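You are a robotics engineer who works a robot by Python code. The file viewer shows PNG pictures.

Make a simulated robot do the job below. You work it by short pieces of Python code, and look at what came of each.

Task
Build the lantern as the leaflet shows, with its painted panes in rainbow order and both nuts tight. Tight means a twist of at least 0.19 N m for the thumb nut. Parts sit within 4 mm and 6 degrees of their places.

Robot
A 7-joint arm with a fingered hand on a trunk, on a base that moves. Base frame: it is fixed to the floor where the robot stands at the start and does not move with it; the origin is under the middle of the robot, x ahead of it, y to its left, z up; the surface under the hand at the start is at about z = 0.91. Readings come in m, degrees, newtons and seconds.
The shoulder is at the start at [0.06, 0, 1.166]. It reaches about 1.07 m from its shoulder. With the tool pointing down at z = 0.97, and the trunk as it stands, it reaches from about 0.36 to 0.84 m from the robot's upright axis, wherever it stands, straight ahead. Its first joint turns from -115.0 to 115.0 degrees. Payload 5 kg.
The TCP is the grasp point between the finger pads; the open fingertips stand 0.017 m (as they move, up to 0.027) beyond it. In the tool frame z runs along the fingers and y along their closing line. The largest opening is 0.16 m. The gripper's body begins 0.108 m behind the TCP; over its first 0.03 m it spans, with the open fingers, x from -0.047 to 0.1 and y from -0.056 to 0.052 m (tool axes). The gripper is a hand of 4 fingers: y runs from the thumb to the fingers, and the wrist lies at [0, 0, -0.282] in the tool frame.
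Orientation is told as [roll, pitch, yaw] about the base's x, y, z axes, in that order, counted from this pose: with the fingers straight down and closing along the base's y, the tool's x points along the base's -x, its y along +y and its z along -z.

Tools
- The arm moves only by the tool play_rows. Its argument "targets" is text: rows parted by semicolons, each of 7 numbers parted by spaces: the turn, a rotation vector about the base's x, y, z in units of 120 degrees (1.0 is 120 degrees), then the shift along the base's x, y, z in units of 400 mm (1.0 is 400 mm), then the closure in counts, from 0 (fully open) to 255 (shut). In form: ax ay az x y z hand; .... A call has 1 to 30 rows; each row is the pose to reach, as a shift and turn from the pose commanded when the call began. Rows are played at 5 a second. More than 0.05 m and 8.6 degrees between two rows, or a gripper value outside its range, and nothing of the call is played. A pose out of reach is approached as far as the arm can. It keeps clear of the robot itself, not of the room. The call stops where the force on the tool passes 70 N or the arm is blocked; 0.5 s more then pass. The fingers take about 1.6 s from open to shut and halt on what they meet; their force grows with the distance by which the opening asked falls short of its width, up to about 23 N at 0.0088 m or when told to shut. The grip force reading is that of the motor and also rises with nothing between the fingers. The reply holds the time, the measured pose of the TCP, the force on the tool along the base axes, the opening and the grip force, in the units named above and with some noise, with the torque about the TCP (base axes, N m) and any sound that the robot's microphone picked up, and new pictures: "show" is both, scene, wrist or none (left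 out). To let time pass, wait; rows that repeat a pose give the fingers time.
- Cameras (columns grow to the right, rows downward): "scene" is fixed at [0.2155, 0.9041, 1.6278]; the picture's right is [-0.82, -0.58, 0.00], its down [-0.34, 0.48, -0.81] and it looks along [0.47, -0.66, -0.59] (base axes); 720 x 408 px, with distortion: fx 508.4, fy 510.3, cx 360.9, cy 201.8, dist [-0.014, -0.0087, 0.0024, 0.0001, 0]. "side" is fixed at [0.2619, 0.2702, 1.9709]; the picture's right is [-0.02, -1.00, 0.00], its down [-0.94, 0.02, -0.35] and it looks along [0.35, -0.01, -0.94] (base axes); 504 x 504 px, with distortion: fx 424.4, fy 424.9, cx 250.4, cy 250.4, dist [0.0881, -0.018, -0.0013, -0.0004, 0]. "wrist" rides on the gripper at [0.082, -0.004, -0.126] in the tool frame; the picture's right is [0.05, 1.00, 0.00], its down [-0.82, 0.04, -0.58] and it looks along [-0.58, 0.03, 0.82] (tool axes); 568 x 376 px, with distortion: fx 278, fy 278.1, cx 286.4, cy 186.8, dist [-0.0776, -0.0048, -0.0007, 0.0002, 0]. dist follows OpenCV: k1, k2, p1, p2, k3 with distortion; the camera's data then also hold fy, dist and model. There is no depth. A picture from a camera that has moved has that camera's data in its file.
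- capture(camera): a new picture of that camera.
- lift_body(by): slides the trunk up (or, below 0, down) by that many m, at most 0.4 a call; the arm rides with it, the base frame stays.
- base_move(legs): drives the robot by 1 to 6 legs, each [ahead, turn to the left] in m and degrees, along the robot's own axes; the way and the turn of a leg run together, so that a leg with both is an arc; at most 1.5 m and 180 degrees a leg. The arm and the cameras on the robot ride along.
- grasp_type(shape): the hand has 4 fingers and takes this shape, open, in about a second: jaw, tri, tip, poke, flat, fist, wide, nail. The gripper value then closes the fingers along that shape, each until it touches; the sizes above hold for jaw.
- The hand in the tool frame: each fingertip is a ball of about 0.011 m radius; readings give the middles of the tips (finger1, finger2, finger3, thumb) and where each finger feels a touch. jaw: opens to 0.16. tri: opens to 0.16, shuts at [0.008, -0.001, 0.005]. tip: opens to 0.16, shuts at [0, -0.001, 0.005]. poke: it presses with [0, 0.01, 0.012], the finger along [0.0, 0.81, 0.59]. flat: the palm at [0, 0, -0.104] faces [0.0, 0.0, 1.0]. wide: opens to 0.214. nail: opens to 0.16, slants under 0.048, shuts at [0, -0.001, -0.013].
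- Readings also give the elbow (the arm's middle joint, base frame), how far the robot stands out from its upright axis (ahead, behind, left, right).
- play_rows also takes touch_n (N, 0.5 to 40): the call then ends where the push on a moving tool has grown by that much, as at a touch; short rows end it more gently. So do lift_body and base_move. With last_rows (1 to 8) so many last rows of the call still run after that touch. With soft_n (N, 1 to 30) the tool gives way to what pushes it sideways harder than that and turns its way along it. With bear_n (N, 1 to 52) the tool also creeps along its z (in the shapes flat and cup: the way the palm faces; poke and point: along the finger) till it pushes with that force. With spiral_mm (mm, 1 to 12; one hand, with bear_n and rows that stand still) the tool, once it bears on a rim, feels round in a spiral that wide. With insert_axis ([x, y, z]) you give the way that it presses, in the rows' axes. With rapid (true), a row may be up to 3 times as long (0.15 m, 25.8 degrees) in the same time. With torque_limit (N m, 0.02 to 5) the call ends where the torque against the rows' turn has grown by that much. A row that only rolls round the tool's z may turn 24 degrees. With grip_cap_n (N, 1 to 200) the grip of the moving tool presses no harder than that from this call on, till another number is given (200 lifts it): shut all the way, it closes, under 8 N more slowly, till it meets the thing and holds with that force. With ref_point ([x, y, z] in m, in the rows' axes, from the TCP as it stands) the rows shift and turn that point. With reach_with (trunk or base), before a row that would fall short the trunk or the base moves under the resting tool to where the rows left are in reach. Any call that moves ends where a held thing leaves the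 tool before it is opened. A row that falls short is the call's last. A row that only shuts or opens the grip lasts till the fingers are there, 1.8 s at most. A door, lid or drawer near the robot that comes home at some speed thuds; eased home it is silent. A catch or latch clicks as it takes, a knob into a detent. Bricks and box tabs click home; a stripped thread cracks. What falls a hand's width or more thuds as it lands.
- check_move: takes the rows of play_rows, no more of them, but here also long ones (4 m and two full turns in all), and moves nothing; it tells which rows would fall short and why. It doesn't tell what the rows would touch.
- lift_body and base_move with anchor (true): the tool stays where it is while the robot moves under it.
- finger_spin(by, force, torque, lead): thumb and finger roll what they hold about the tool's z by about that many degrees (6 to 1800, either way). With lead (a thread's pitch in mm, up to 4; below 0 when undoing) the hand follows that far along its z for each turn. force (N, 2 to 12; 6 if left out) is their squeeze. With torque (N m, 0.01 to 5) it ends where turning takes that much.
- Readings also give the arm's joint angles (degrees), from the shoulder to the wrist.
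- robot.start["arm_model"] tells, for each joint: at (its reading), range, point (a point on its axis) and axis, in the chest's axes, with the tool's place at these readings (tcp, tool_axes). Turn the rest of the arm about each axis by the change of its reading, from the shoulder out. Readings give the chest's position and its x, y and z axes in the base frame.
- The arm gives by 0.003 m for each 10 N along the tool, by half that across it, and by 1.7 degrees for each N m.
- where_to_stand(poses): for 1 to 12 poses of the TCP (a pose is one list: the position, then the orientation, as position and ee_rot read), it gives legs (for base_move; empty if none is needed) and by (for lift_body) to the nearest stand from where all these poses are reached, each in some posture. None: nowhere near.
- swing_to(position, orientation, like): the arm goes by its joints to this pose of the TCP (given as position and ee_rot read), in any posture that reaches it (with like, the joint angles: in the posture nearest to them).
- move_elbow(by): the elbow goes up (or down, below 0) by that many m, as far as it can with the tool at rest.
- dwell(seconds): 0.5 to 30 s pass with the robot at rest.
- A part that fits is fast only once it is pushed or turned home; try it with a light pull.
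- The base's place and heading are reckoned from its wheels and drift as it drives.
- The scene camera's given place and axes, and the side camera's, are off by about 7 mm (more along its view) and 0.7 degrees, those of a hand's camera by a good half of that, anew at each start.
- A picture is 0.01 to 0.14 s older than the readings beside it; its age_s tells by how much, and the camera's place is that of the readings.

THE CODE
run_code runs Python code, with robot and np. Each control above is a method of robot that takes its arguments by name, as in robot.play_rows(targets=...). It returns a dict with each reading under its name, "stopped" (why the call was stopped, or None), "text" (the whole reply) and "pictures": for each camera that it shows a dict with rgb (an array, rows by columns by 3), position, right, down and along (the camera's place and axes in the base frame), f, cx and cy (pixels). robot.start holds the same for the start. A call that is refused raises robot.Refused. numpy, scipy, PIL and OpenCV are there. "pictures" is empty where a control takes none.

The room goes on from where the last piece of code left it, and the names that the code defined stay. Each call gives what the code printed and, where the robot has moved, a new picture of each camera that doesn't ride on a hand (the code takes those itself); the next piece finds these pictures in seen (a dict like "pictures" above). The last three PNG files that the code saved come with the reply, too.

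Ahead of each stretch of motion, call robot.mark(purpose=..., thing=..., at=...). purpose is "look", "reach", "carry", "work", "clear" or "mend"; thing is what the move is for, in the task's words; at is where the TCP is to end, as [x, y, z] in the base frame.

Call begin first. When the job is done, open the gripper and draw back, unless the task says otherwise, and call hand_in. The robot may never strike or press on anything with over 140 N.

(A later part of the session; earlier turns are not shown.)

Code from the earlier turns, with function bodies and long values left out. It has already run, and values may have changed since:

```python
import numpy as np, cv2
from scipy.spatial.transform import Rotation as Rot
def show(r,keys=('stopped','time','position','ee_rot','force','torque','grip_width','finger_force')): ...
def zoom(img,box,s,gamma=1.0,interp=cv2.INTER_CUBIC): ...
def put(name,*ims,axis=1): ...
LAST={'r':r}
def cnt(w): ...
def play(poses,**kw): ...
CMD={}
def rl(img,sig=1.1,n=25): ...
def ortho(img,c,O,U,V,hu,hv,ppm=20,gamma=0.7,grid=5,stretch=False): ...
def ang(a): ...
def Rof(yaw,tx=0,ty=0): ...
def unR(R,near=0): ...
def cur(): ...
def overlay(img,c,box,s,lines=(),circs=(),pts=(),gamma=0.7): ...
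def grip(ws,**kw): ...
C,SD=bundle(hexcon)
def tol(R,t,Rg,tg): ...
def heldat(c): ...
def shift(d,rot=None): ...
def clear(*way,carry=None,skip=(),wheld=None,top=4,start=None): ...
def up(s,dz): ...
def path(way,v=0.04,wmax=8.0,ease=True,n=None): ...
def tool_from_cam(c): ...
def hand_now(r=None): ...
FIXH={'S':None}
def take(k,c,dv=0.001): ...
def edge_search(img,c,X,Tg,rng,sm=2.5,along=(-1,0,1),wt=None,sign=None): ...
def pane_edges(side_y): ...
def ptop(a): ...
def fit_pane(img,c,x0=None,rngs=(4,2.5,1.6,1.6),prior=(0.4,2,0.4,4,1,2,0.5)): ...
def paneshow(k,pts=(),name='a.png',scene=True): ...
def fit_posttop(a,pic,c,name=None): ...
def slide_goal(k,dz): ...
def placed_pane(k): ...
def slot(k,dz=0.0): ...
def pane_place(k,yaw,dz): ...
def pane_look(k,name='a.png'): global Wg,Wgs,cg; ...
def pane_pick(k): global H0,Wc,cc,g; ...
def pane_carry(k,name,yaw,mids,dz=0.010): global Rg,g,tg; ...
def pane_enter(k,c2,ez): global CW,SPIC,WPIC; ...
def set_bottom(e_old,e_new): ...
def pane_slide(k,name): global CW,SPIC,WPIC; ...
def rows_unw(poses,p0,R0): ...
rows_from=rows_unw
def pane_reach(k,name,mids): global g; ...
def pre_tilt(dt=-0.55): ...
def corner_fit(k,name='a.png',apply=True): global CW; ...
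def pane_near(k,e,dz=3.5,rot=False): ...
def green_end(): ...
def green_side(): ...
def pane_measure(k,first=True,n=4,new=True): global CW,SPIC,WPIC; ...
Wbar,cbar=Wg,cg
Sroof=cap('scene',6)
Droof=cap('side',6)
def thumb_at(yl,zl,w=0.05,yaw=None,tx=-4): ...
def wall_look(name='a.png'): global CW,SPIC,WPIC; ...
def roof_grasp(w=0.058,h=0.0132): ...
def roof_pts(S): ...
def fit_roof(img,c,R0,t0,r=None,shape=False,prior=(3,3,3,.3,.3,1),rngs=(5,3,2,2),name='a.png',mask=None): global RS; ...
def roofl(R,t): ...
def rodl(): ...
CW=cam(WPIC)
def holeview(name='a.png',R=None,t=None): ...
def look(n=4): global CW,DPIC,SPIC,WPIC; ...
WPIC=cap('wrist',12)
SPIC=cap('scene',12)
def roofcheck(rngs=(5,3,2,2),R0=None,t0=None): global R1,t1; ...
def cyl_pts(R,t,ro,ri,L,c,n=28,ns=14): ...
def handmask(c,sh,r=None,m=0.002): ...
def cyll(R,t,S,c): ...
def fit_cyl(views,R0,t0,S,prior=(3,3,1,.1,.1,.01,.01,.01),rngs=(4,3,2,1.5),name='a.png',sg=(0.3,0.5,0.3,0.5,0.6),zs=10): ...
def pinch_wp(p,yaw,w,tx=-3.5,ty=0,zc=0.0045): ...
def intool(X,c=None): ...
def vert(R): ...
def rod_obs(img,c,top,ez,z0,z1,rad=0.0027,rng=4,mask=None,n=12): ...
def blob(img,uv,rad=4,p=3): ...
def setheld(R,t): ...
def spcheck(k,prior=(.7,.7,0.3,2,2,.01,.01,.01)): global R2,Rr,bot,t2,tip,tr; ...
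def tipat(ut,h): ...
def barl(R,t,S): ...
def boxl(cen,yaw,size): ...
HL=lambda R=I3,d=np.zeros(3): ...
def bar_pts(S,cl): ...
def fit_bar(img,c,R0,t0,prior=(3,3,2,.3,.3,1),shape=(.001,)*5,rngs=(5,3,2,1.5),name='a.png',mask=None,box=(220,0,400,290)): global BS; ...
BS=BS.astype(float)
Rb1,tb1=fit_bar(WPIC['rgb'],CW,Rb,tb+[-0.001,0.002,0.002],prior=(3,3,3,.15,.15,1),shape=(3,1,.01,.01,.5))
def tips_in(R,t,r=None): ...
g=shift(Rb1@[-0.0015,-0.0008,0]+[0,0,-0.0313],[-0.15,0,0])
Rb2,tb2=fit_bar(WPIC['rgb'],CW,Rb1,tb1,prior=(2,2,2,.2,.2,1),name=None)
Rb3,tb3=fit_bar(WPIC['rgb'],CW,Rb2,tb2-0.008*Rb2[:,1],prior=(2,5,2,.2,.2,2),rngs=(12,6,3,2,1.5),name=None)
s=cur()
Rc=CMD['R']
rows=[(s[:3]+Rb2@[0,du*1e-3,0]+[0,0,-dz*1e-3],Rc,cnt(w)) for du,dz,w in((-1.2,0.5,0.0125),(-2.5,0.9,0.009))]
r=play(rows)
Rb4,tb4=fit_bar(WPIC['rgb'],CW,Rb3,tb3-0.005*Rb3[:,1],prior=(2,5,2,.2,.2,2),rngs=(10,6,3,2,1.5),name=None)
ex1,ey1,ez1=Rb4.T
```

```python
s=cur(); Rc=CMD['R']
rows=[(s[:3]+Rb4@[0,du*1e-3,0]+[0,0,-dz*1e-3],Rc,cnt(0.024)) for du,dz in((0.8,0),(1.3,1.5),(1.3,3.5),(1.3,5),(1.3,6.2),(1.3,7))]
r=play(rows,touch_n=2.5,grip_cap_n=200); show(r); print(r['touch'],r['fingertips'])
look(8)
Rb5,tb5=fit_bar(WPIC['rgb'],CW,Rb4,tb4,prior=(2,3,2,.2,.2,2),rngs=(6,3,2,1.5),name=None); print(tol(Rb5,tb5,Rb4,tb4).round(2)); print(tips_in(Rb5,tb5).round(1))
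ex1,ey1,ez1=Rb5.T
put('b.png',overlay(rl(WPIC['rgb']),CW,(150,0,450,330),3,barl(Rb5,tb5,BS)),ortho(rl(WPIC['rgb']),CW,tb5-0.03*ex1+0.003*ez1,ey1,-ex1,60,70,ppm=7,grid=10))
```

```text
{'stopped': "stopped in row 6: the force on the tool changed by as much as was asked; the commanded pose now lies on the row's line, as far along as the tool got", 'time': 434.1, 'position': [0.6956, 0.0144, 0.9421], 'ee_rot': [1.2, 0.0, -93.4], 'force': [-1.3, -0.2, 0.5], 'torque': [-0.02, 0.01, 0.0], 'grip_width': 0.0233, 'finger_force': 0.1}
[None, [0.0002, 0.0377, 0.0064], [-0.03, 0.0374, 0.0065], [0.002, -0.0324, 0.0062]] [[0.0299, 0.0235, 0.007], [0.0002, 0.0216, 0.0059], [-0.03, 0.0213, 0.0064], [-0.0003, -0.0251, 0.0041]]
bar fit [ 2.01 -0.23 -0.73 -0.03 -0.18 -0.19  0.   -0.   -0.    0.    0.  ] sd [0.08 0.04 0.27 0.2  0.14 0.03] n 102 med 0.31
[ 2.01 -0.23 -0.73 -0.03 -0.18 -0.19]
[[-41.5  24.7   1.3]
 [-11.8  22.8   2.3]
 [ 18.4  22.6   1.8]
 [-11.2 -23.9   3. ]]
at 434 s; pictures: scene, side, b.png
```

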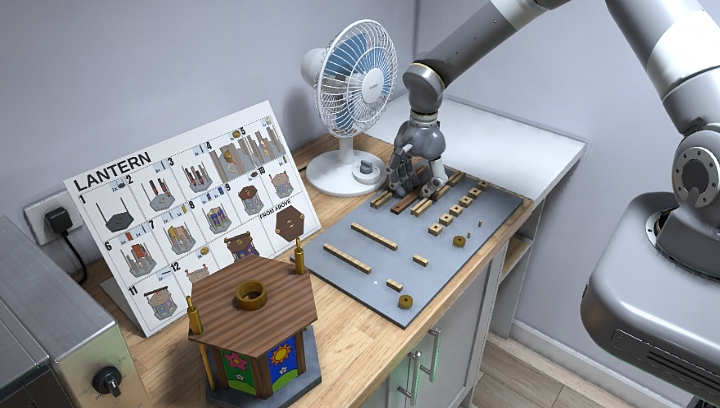

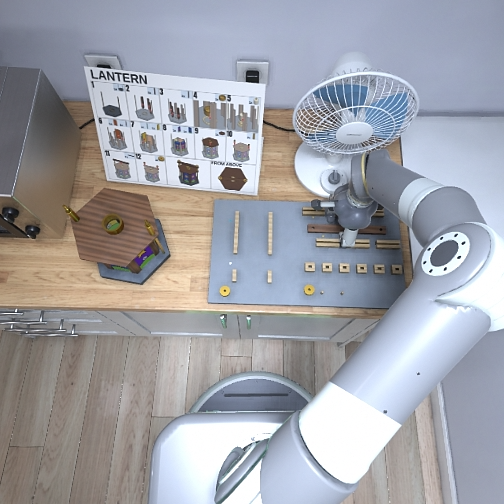

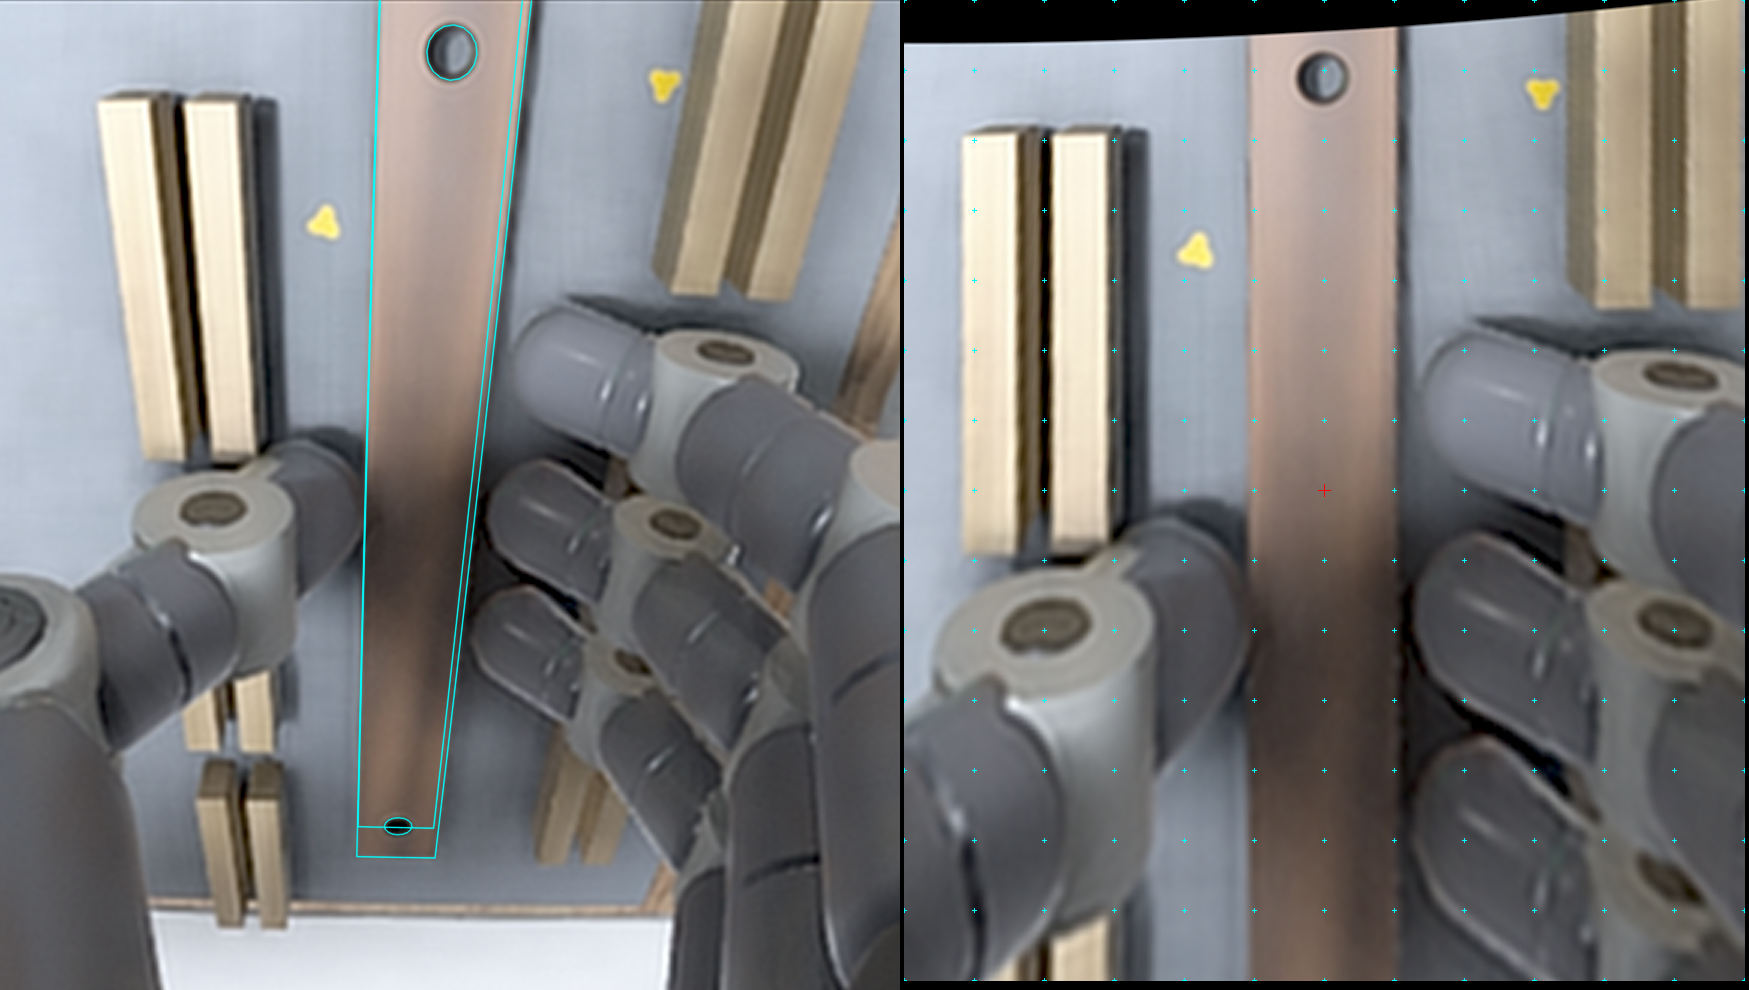

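```python
r=grip([0.018,0.010],grip_cap_n=12)
look(8)
Rb6,tb6=fit_bar(WPIC['rgb'],CW,Rb5,tb5,prior=(2,3,2,4,1,2),rngs=(6,3,2,1.5),name=None); print(tol(Rb6,tb6,Rb5,tb5).round(2)); print(tips_in(Rb6,tb6).round(1))
put('b.png',overlay(rl(WPIC['rgb']),CW,(150,0,450,330),3,barl(Rb6,tb6,BS)),overlay(rl(SPIC['rgb']),C['S'],(370,140,460,230),10,[]))
```

```text
{'stopped': None, 'time': 435.3, 'position': [0.6968, 0.0133, 0.9432], 'ee_rot': [1.1, 0.0, -93.4], 'force': [0.0, -0.1, 3.5], 'torque': [0.0, -0.01, 0.0], 'grip_width': 0.0185, 'finger_force': 4.8}
[[0.0301, 0.0173, 0.0039], [-0.0002, 0.0182, 0.0045], [-0.0296, 0.0178, 0.005], [0.0002, -0.0174, 0.003]] {'touch': [[0.0298, 0.0101, 0.0123], [0.0002, 0.0104, 0.0118], [-0.0299, 0.01, 0.0121], [-0.0002, -0.0117, 0.0112]]}
bar fit [-1.8   0.18 -0.86 -0.48 -0.37 -0.11  0.   -0.    0.    0.    0.  ] sd [0.09 0.04 0.37 1.22 0.2  0.04] n 87 med 0.26
[-1.8   0.18 -0.86 -0.48 -0.37 -0.11]
[[-41.8  17.6   7.3]
 [-11.5  18.6   6.5]
 [ 17.9  18.4   5.7]
 [-11.7 -17.    6.8]]
at 435 s; pictures: scene, side, b.png
```

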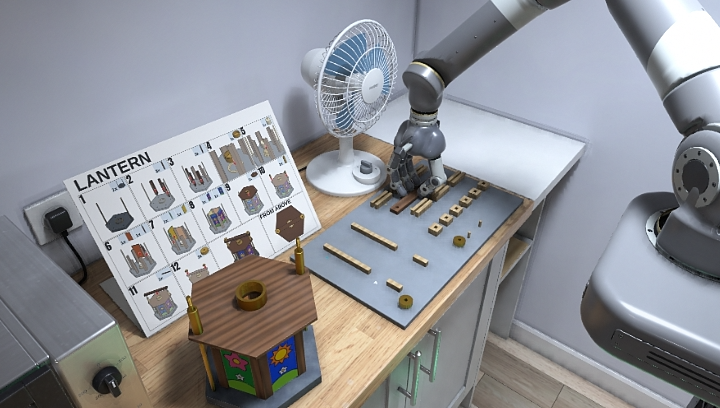

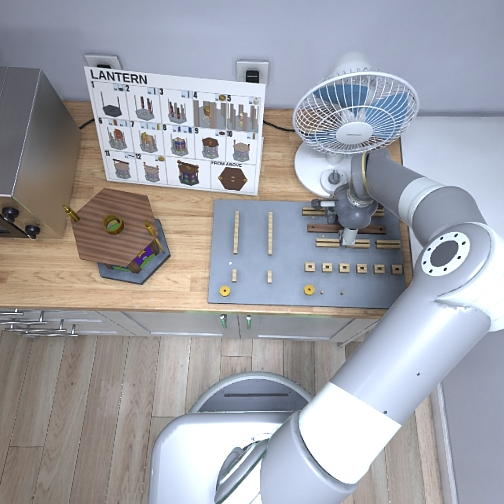

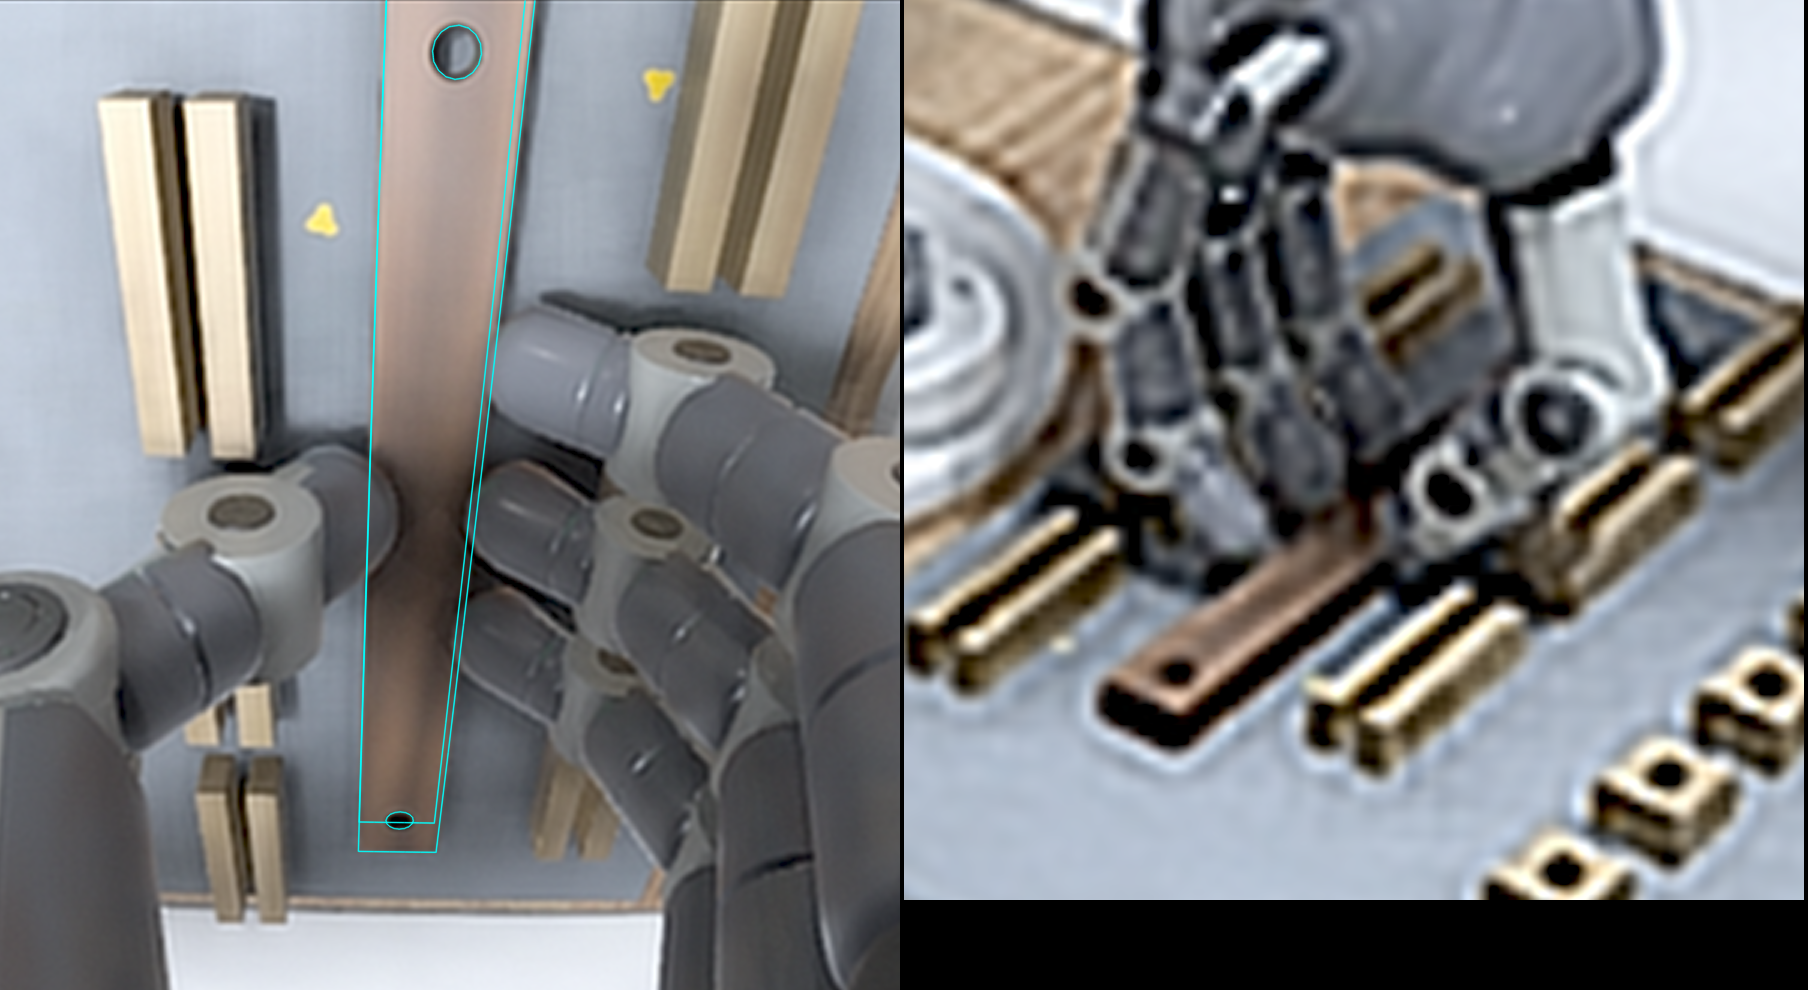

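```python
ex1,ey1,ez1=Rb6.T
O=tb6+0.14*ex1; O[2]=0.920
put('a.png',ortho(rl(Sroof['rgb']),C['S'],O,ex1,ey1,130,130,ppm=3.5,grid=20),ortho(rl(Droof['rgb']),C['D'],O,ex1,ey1,130,130,ppm=3.5,grid=20))
put('b.png',ortho(rl(WPIC['rgb']),CW,O+[0,0,0.001],ex1,ey1,100,80,ppm=4.5,grid=10),ortho(rl(Wbar['rgb']),cbar,O,ex1,ey1,100,80,ppm=4.5,grid=10))
put('c.png',zoom(rl(SPIC['rgb']),(390,80,600,260),7))
print(tb6,O)
```

```text
[0.6933 0.0012 0.9296] [ 0.6844 -0.1385  0.92  ]
at 435 s; pictures: a.png, b.png, c.png
```

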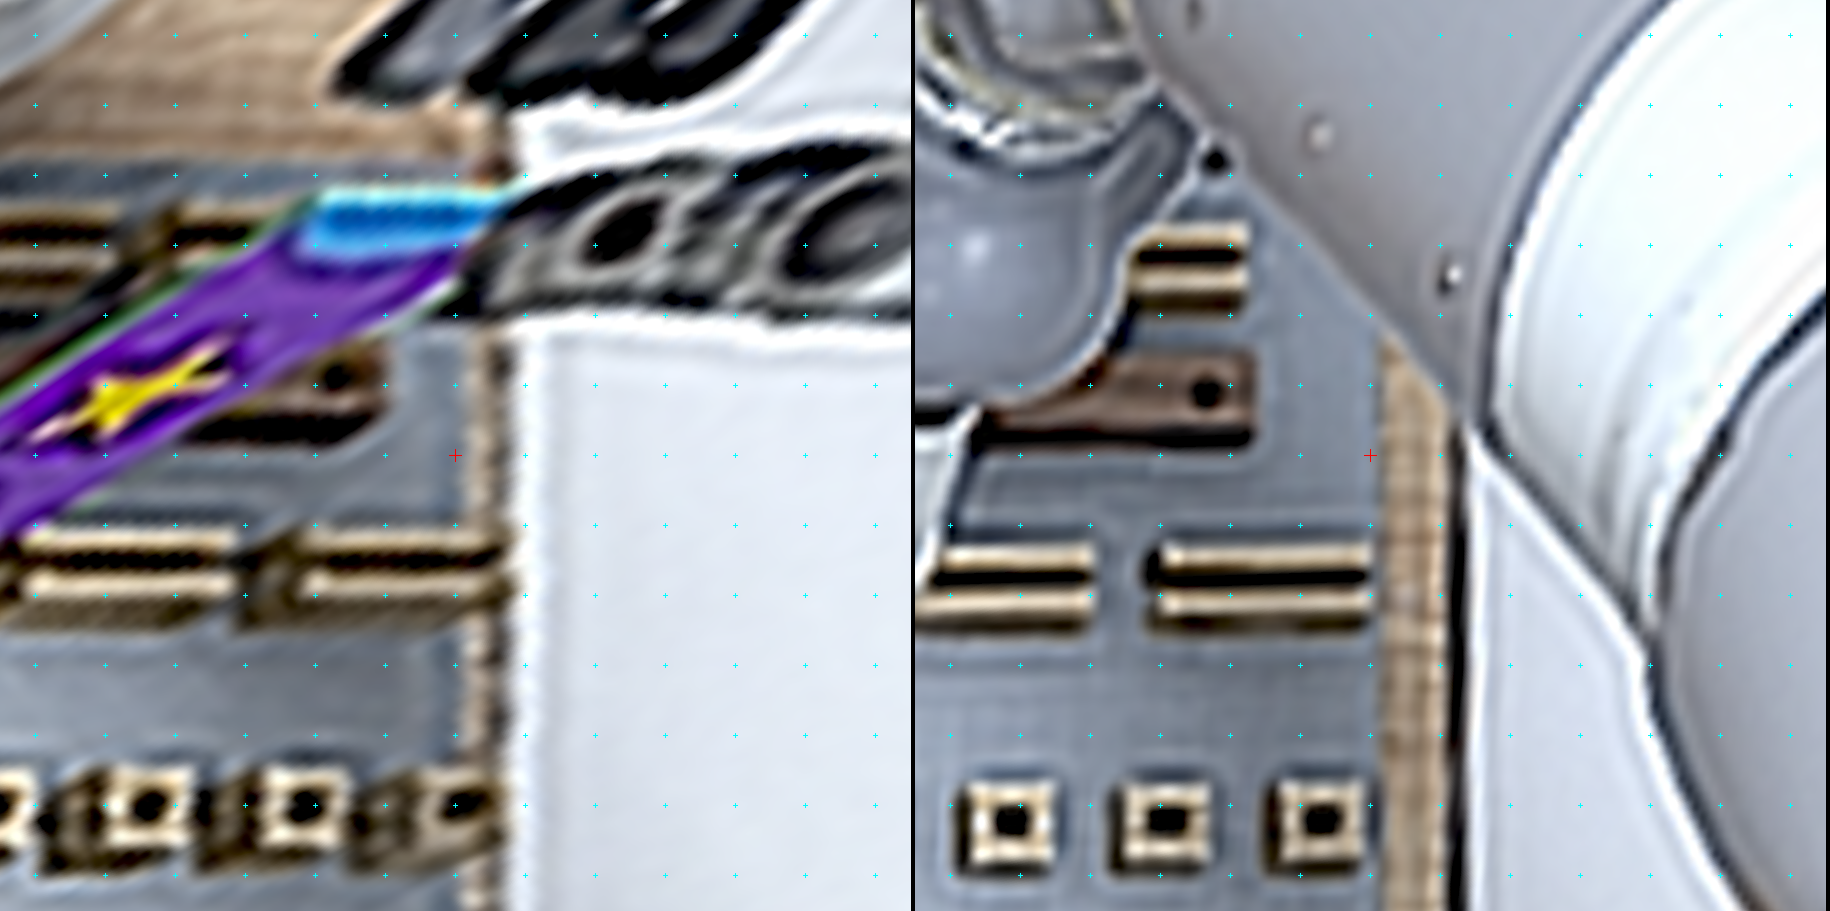

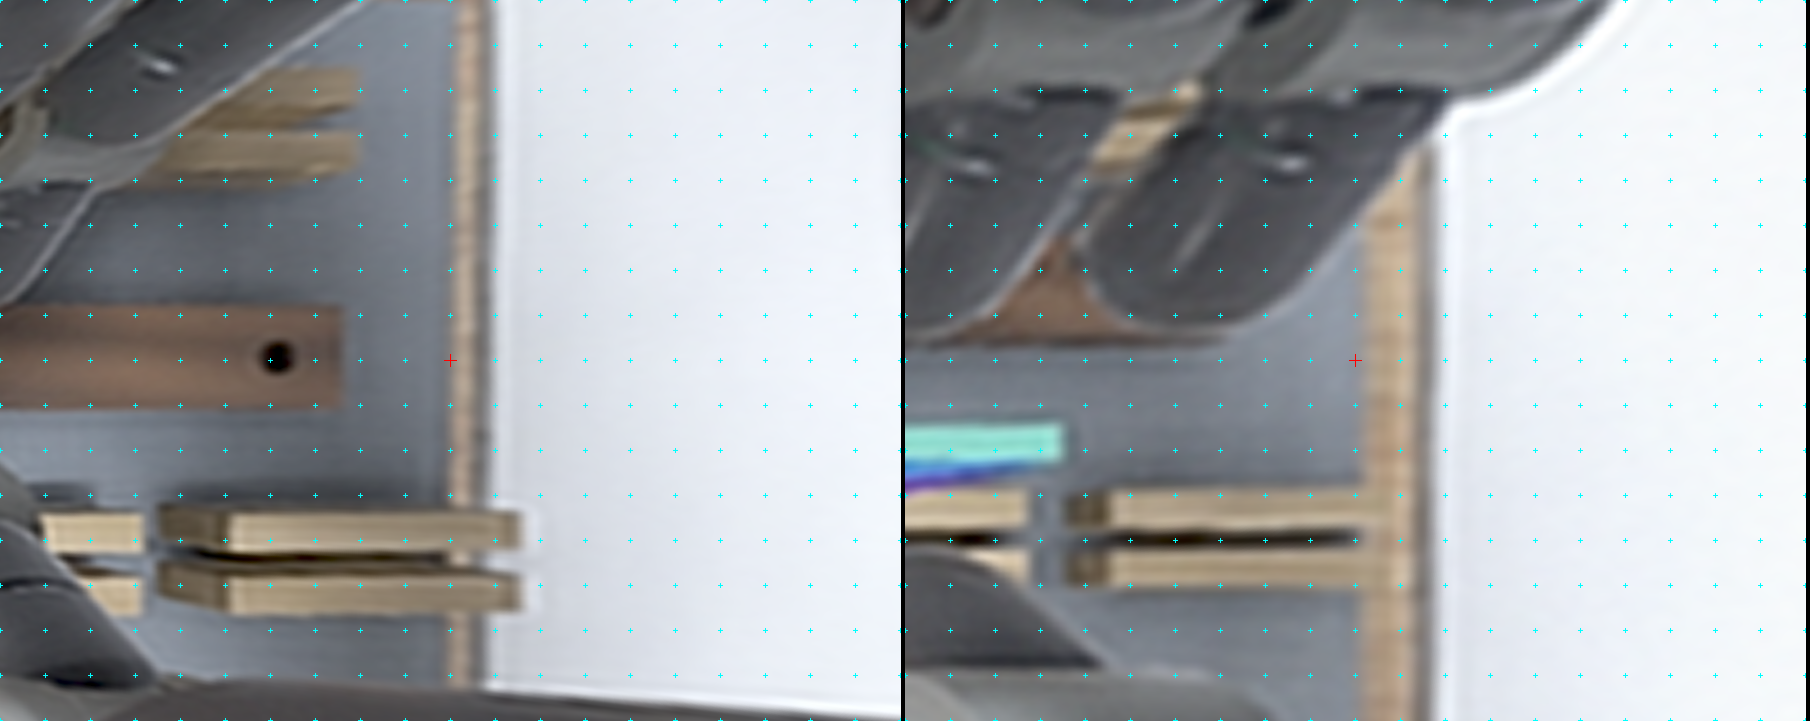

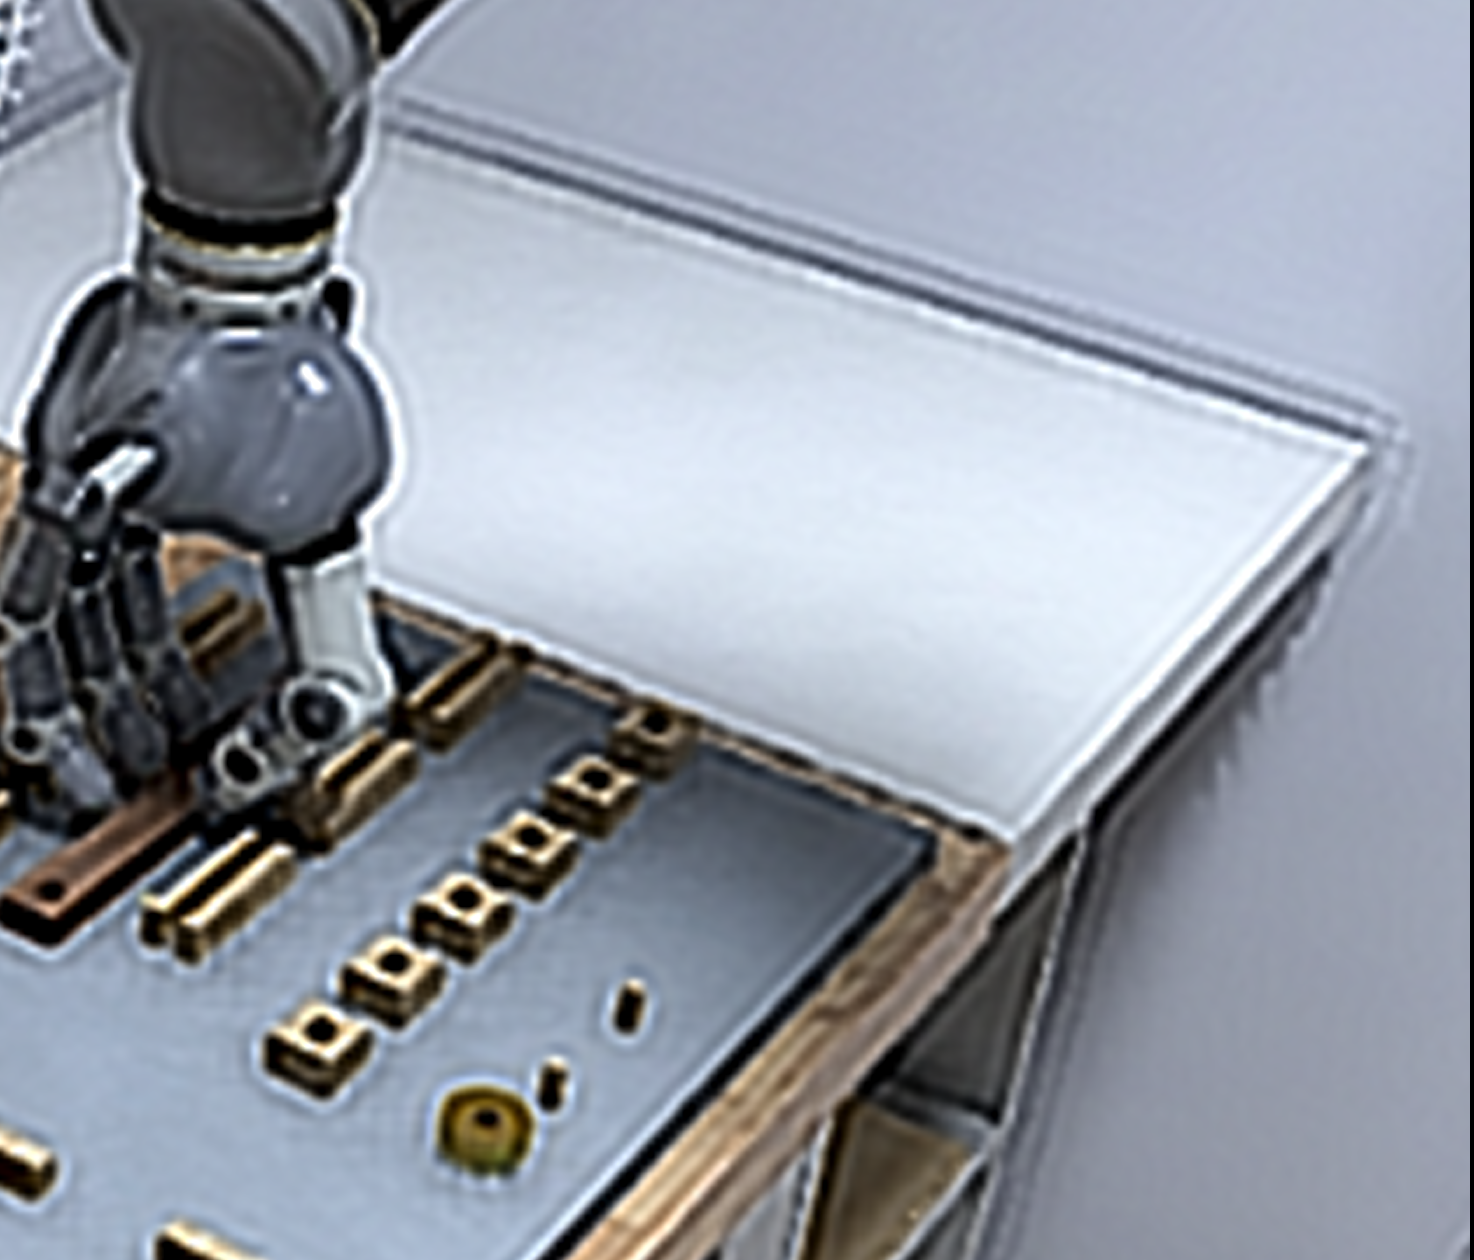

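```python
EX=ang(-93.5); EY=ang(-3.5)
p,Rt=tool_from_cam(CW); s=cur(); R0c=CMD['R'].copy()
A0=tb6-0.0115*EX-[0,0,0.0097]      # point on the bar's underside below the hand
dE=0.142+0.0115
def dragpose(x):
    d=x-dE; th=0 if d<=0 else np.arcsin(0.0116/(0.114+d))*min(1,d/0.014)
    Qm=Rot.from_rotvec(th*EY).as_matrix(); lat=0.0025*min(1,x/0.02)
    A=A0+min(x,dE)*EX+(Qm@EX)*max(d,0)+lat*EY
    return (s[:3]+(A+Qm@(p-A0)-p),Qm@R0c,s[6])
XS=np.r_[2,6,13,23,35,48,61,74,87,100,113,125,136,145,152,157,162,167,173,180,187,193,197,199]*1e-3
rows=[dragpose(x) for x in XS]
print(np.array([np.r_[q[0],unR(q[1],-93)] for q in rows[-11:]]).round(4))
print(robot.check_move(targets=rows_from(rows,CMD['p'],CMD['R']))['text'].split('\n')[0])
FIXH['S']=hand_now(); W=[np.r_[q[0],unR(q[1],-93),q[2]] for q in rows]; clear(*W[2:],start=W[1],skip=['bar','table'],top=8); FIXH['S']=None
```

```text
[[  0.6892  -0.1305   0.9421 -93.4     -1.2     -0.    ]
 [  0.6888  -0.1375   0.9421 -93.4     -1.2     -0.    ]
 [  0.6885  -0.143    0.9421 -93.4297  -1.2021   1.4167]
 [  0.6881  -0.1488   0.9417 -93.4692  -1.2038   3.2998]
 [  0.6878  -0.1544   0.941  -93.5057  -1.2041   5.0347]
 [  0.6874  -0.1604   0.9405 -93.5047  -1.2041   4.9859]
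 [  0.687   -0.1672   0.94   -93.4994  -1.2042   4.7369]
 [  0.6866  -0.1741   0.9396 -93.4947  -1.2041   4.5116]
 [  0.6862  -0.18     0.9392 -93.491   -1.2041   4.3349]
 [  0.686   -0.184    0.939  -93.4887  -1.2041   4.2246]
 [  0.6859  -0.1859   0.9389 -93.4876  -1.2041   4.1716]]
every row is in reach
clear: hand-ph4 2mm @0.00 [-2.0, -20.0, 3.0]; hand-ph5 3mm @0.69 [-2.0, -20.0, 3.0]; hand-ph1 4mm @0.08 [-2.0, 25.0, 2.0]; hand-ph2 4mm @0.23 [-2.0, 25.0, 2.0]; hand-ph3 11mm @0.00 [-2.0, -20.0, 3.0]; hand-ph0 18mm @0.00 [37.0, 38.0, -4.0]; hand-fanknob 49mm @0.08 [37.0, 61.0, -45.0]; hand-hold4 54mm @0.46 [-2.0, -56.0, -49.0]
at 435 s; pictures: scene, side
```

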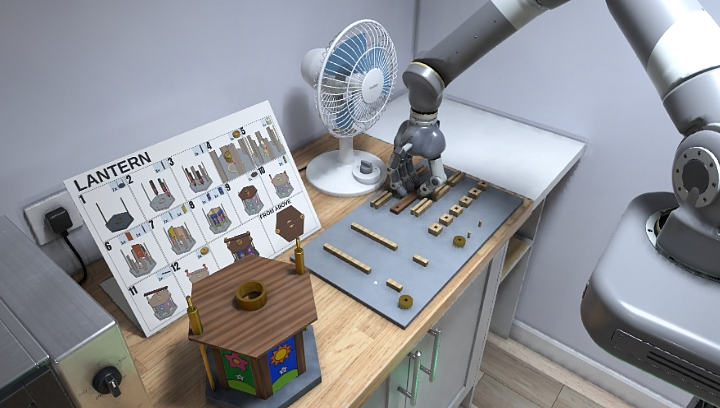

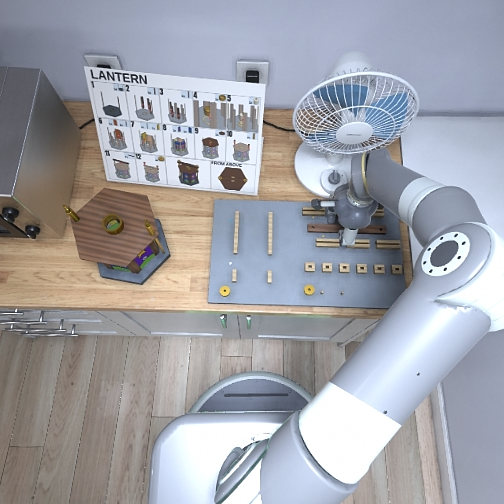

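```python
robot.mark(purpose='mend',thing='bar',at=[float(v) for v in rows[-1][0]])
setheld(Rb6,tb6)
XS1=np.r_[2,6,13,23,35,48,61,74,87,100,113,124,132,136]*1e-3
r=play([dragpose(x) for x in XS1],bear_n=2.5); show(r); print(r['touch'],r['fingertips'])
look(8); R0,t0=heldat(CW)
Rb7,tb7=fit_bar(WPIC['rgb'],CW,R0,t0,prior=(5,3,2,3,1,2),rngs=(8,5,3,2,1.5),name=None); print(tol(Rb7,tb7,Rb6,tb6).round(2)); print(tips_in(Rb7,tb7).round(1))
ex1,ey1,ez1=Rb7.T
put('b.png',overlay(rl(WPIC['rgb']),CW,(150,0,450,330),3,barl(Rb7,tb7,BS)),ortho(rl(WPIC['rgb']),CW,tb7-0.0097*ez1,ey1,-ex1,60,70,ppm=7,grid=10))
```

```text
{'stopped': None, 'time': 438.6, 'position': [0.6884, -0.1213, 0.9458], 'ee_rot': [1.1, 0.0, -93.4], 'force': [-0.5, 1.1, 2.6], 'torque': [0.02, 0.03, 0.0], 'grip_width': 0.0112, 'finger_force': 5.3}
[[0.0304, 0.0092, 0.0143], [0.0001, 0.0087, 0.0142], [-0.0304, 0.0089, 0.0141], [0.0002, -0.0127, 0.0136]] [[0.0299, 0.0149, 0.0055], [0.0002, 0.0144, 0.0062], [-0.0293, 0.0155, 0.0059], [-0.0003, -0.0151, 0.0031]]
bar fit [-5.29 -1.15  2.66 -9.15 -0.17  0.17  0.   -0.   -0.    0.   -0.  ] sd [0.1  0.06 0.63 1.34 0.35 0.07] n 62 med 0.24
[131.03   1.21   5.08  -9.19  -0.24   0.13]
[[-36.3  15.8   5.6]
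 [ -6.6  15.5   4.5]
 [ 22.9  16.7   4.7]
 [ -6.  -14.    1.9]]
at 439 s; pictures: scene, side, b.png
```

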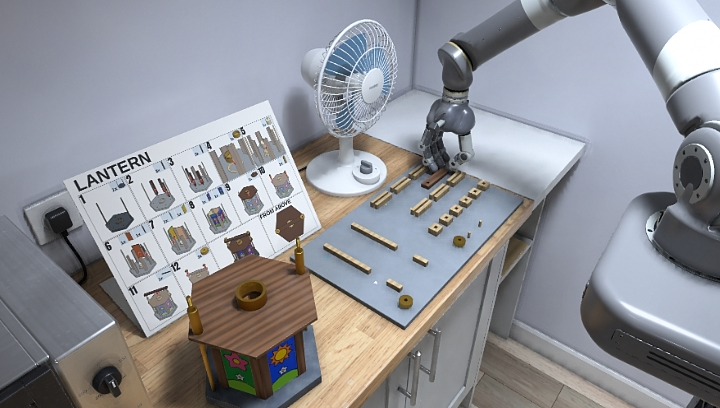

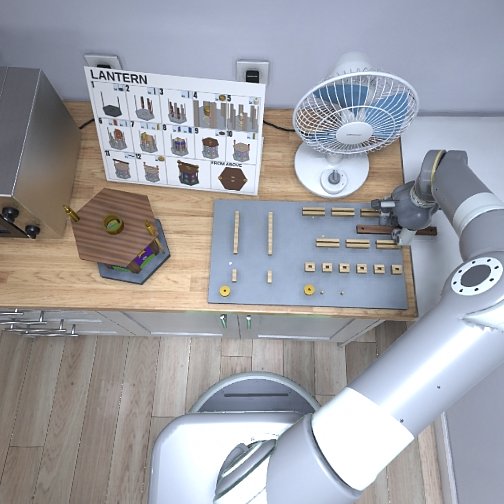

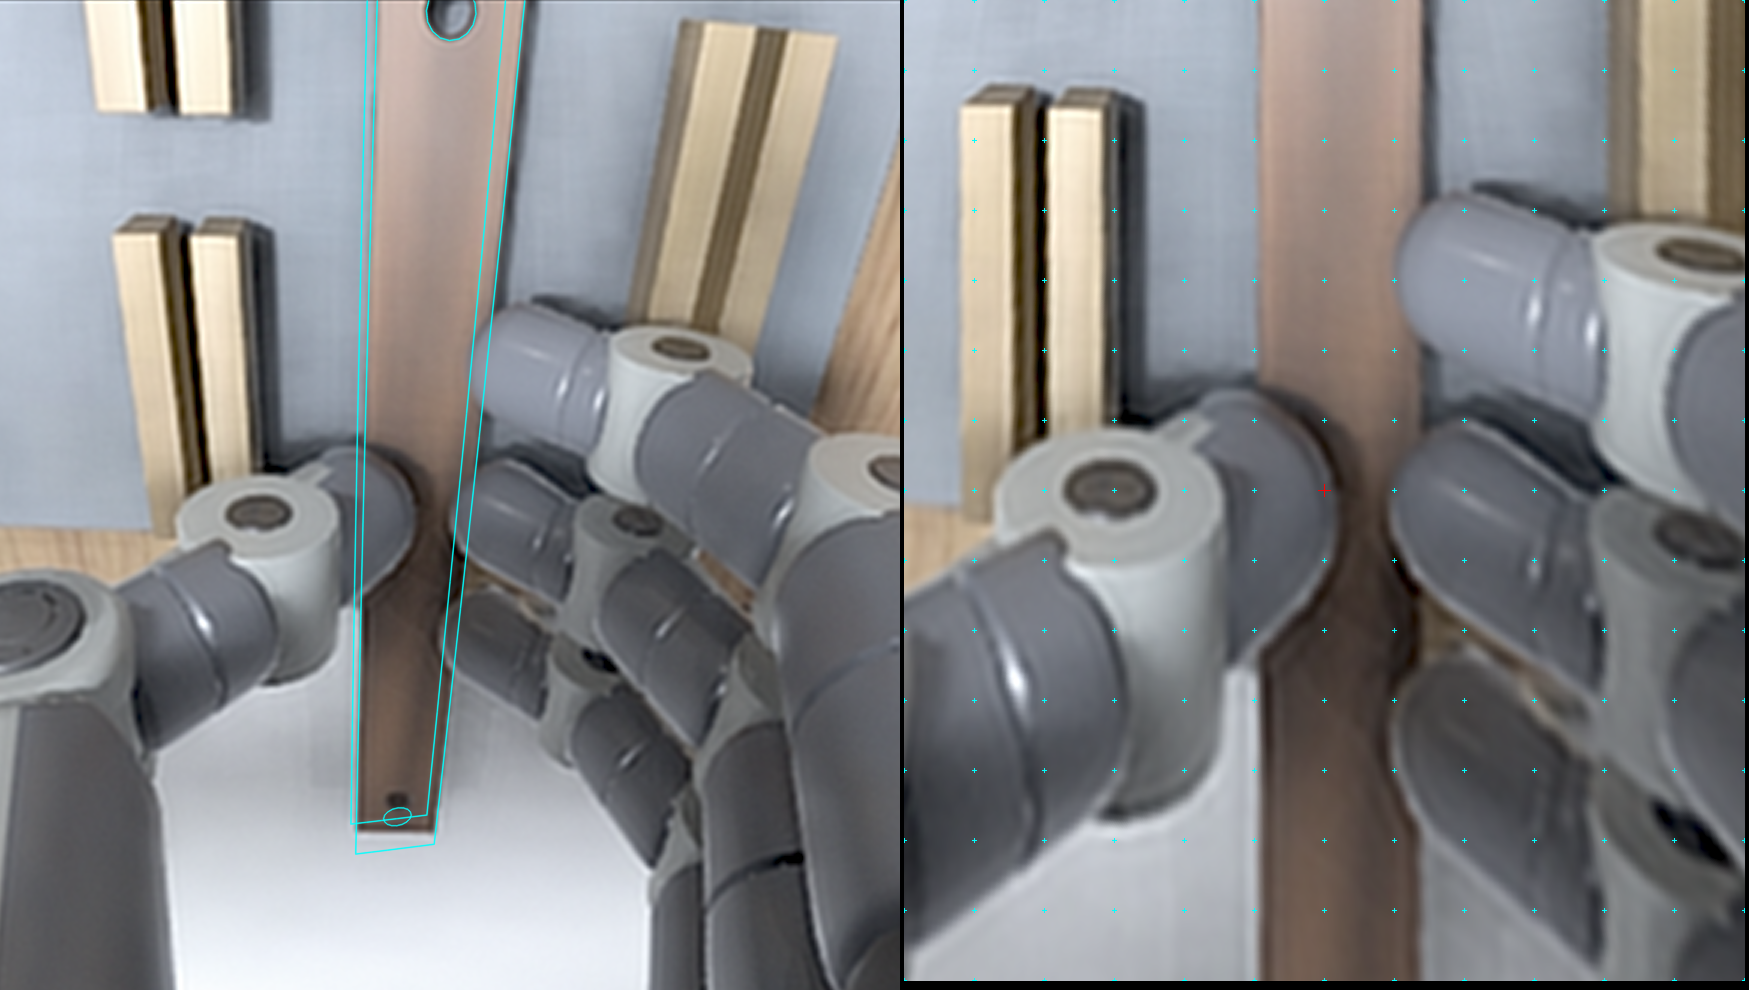

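```python
Rb7,tb7=fit_bar(WPIC['rgb'],CW,Rb6,np.r_[tb7[:2],0.930],prior=(3,3,2,.2,.3,2),rngs=(5,3,2,1.5),name=None); print(tol(Rb7,tb7,Rb6,tb6).round(2)); print(tips_in(Rb7,tb7).round(1))
ex1,ey1,ez1=Rb7.T
put('b.png',overlay(rl(WPIC['rgb']),CW,(150,0,450,330),3,barl(Rb7,tb7,BS)),ortho(rl(WPIC['rgb']),CW,tb7-0.0097*ez1,ey1,-ex1,90,50,ppm=5.5,grid=10))
```

```text
bar fit [ 0.15  0.15  0.72 -0.01  0.36  0.16 -0.   -0.   -0.    0.   -0.  ] sd [0.1  0.05 0.37 0.2  0.2  0.04] n 70 med 0.16
[131.15   1.43   0.24  -0.01   0.36   0.16]
[[-36.4  16.3   7.5]
 [ -6.7  15.8   6.8]
 [ 22.8  17.    7.1]
 [ -6.2 -13.7   8.9]]
at 439 s; pictures: b.png
```

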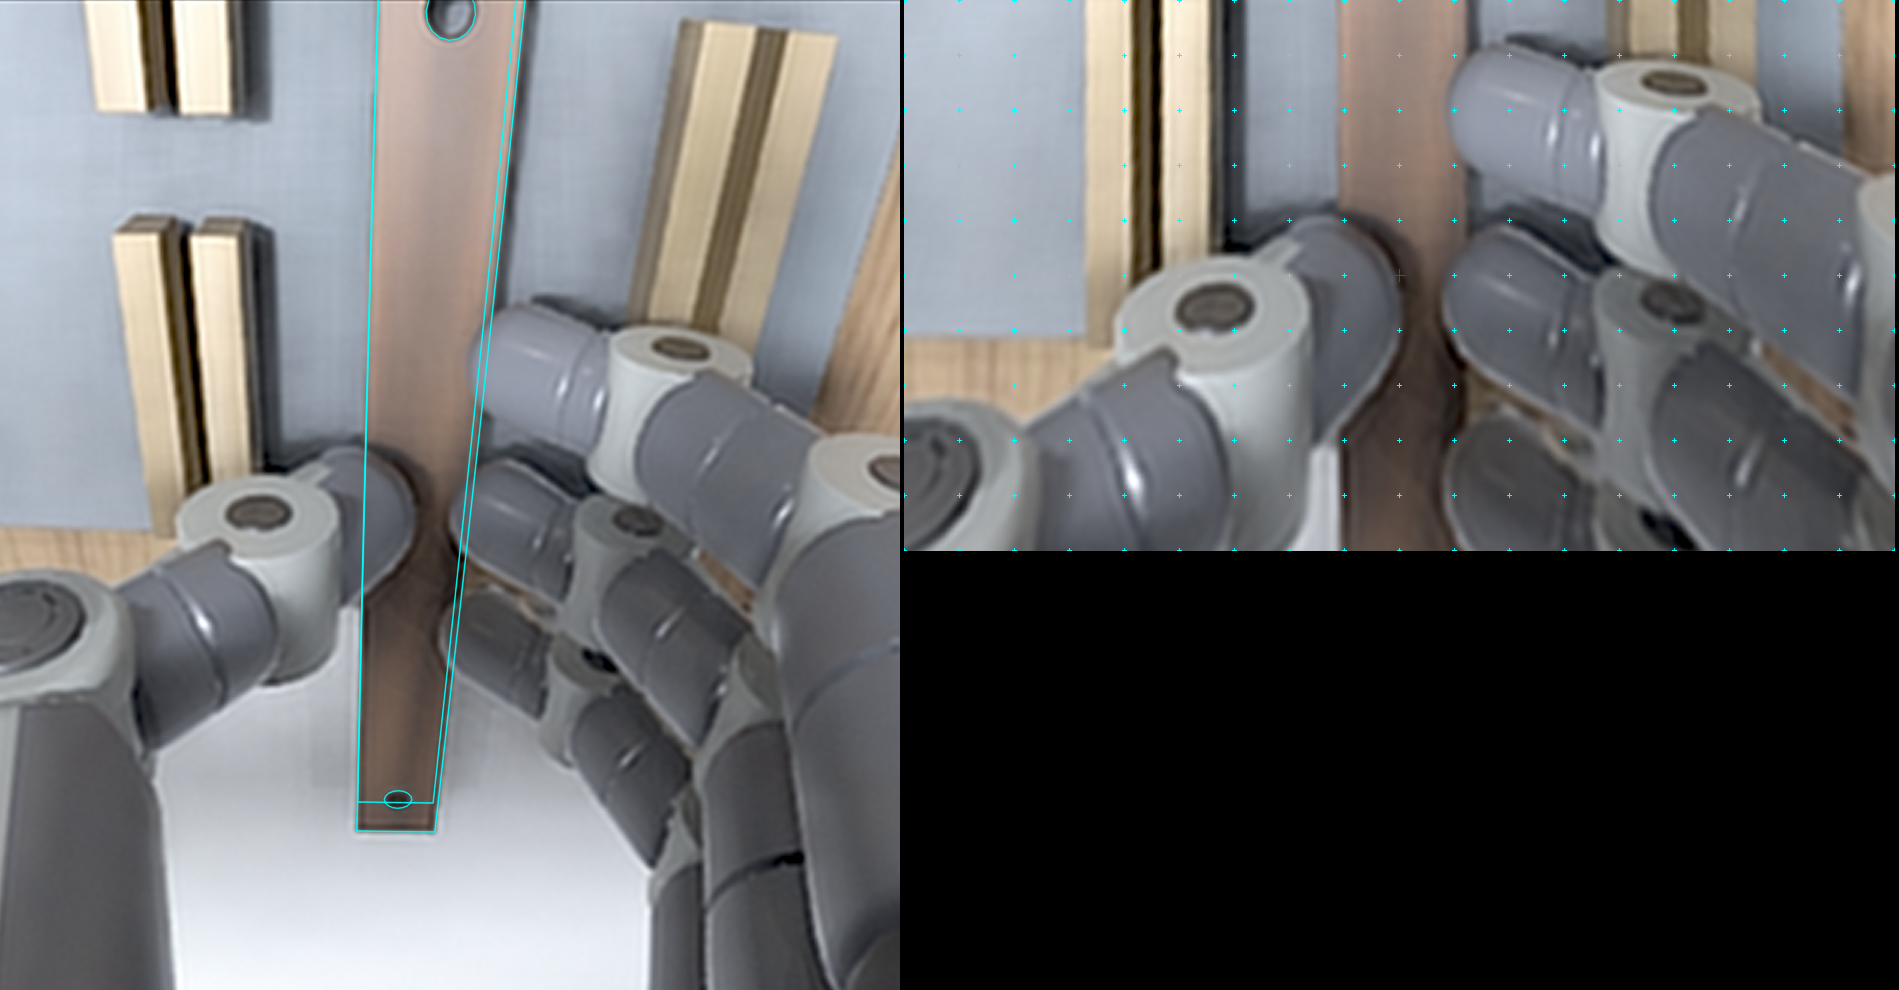

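```python
p,Rt=tool_from_cam(CW); s=cur(); R0c=CMD['R'].copy(); setheld(Rb7,tb7)
A0=tb7-0.0064*EX-[0,0,0.0097]; dE=0.0179
def dragpose(x):
    d=x-dE; th=0 if d<=0 else np.arcsin(0.0116/(0.109+d))*min(1,d/0.014)
    Qm=Rot.from_rotvec(th*EY).as_matrix()
    A=A0+min(x,dE)*EX+(Qm@EX)*max(d,0)
    return (s[:3]+(A+Qm@(p-A0)-p),Qm@R0c,s[6])
XS=np.r_[2,6,12,18,23,28,33,39,46,53,60,65,68,70]*1e-3
r=play([dragpose(x) for x in XS],bear_n=2.0); show(r); print(r['touch'],r['fingertips'])
look(8); R0,t0=heldat(CW)
Rb8,tb8=fit_bar(WPIC['rgb'],CW,R0,t0,prior=(5,3,2,.3,1.5,2),rngs=(8,5,3,2,1.5),name=None); print(tol(Rb8,tb8,Rb7,tb7).round(2)); print(tips_in(Rb8,tb8).round(1))
ex1,ey1,ez1=Rb8.T
put('b.png',overlay(rl(WPIC['rgb']),CW,(150,0,450,330),3,barl(Rb8,tb8,BS)),ortho(rl(WPIC['rgb']),CW,np.r_[tb8[:2]-0.03*EX[:2],0.9205],EY,-EX,70,60,ppm=6.5,grid=10))
```

```text
{'stopped': None, 'time': 441.9, 'position': [0.6836, -0.1937, 0.9406], 'ee_rot': [1.2, 4.1, -93.8], 'force': [0.1, -1.3, 1.1], 'torque': [0.04, -0.01, 0.02], 'grip_width': 0.0103, 'finger_force': 1.9}
[[0.0304, 0.0089, 0.0122], [-0.0006, 0.0093, 0.0146], None, [0.0009, -0.0122, 0.0136]] [[0.0299, 0.0149, 0.0055], [0.0002, 0.0144, 0.0062], [-0.0301, 0.0142, 0.0059], [0.0001, -0.017, 0.0041]]
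bar fit [11.19  1.92  8.7   0.05  5.5   2.8  -0.    0.    0.    0.    0.  ] sd [0.5  0.08 0.44 0.3  0.2  0.08] n 38 med 0.29
[81.97  3.86  2.08  0.31  9.73  2.34]
[[-46.5  16.7  -5.7]
 [-16.9  14.8  -3.6]
 [ 13.1  13.1  -0.4]
 [-18.4 -16.6  -2.6]]
at 442 s; pictures: scene, side, b.png
```

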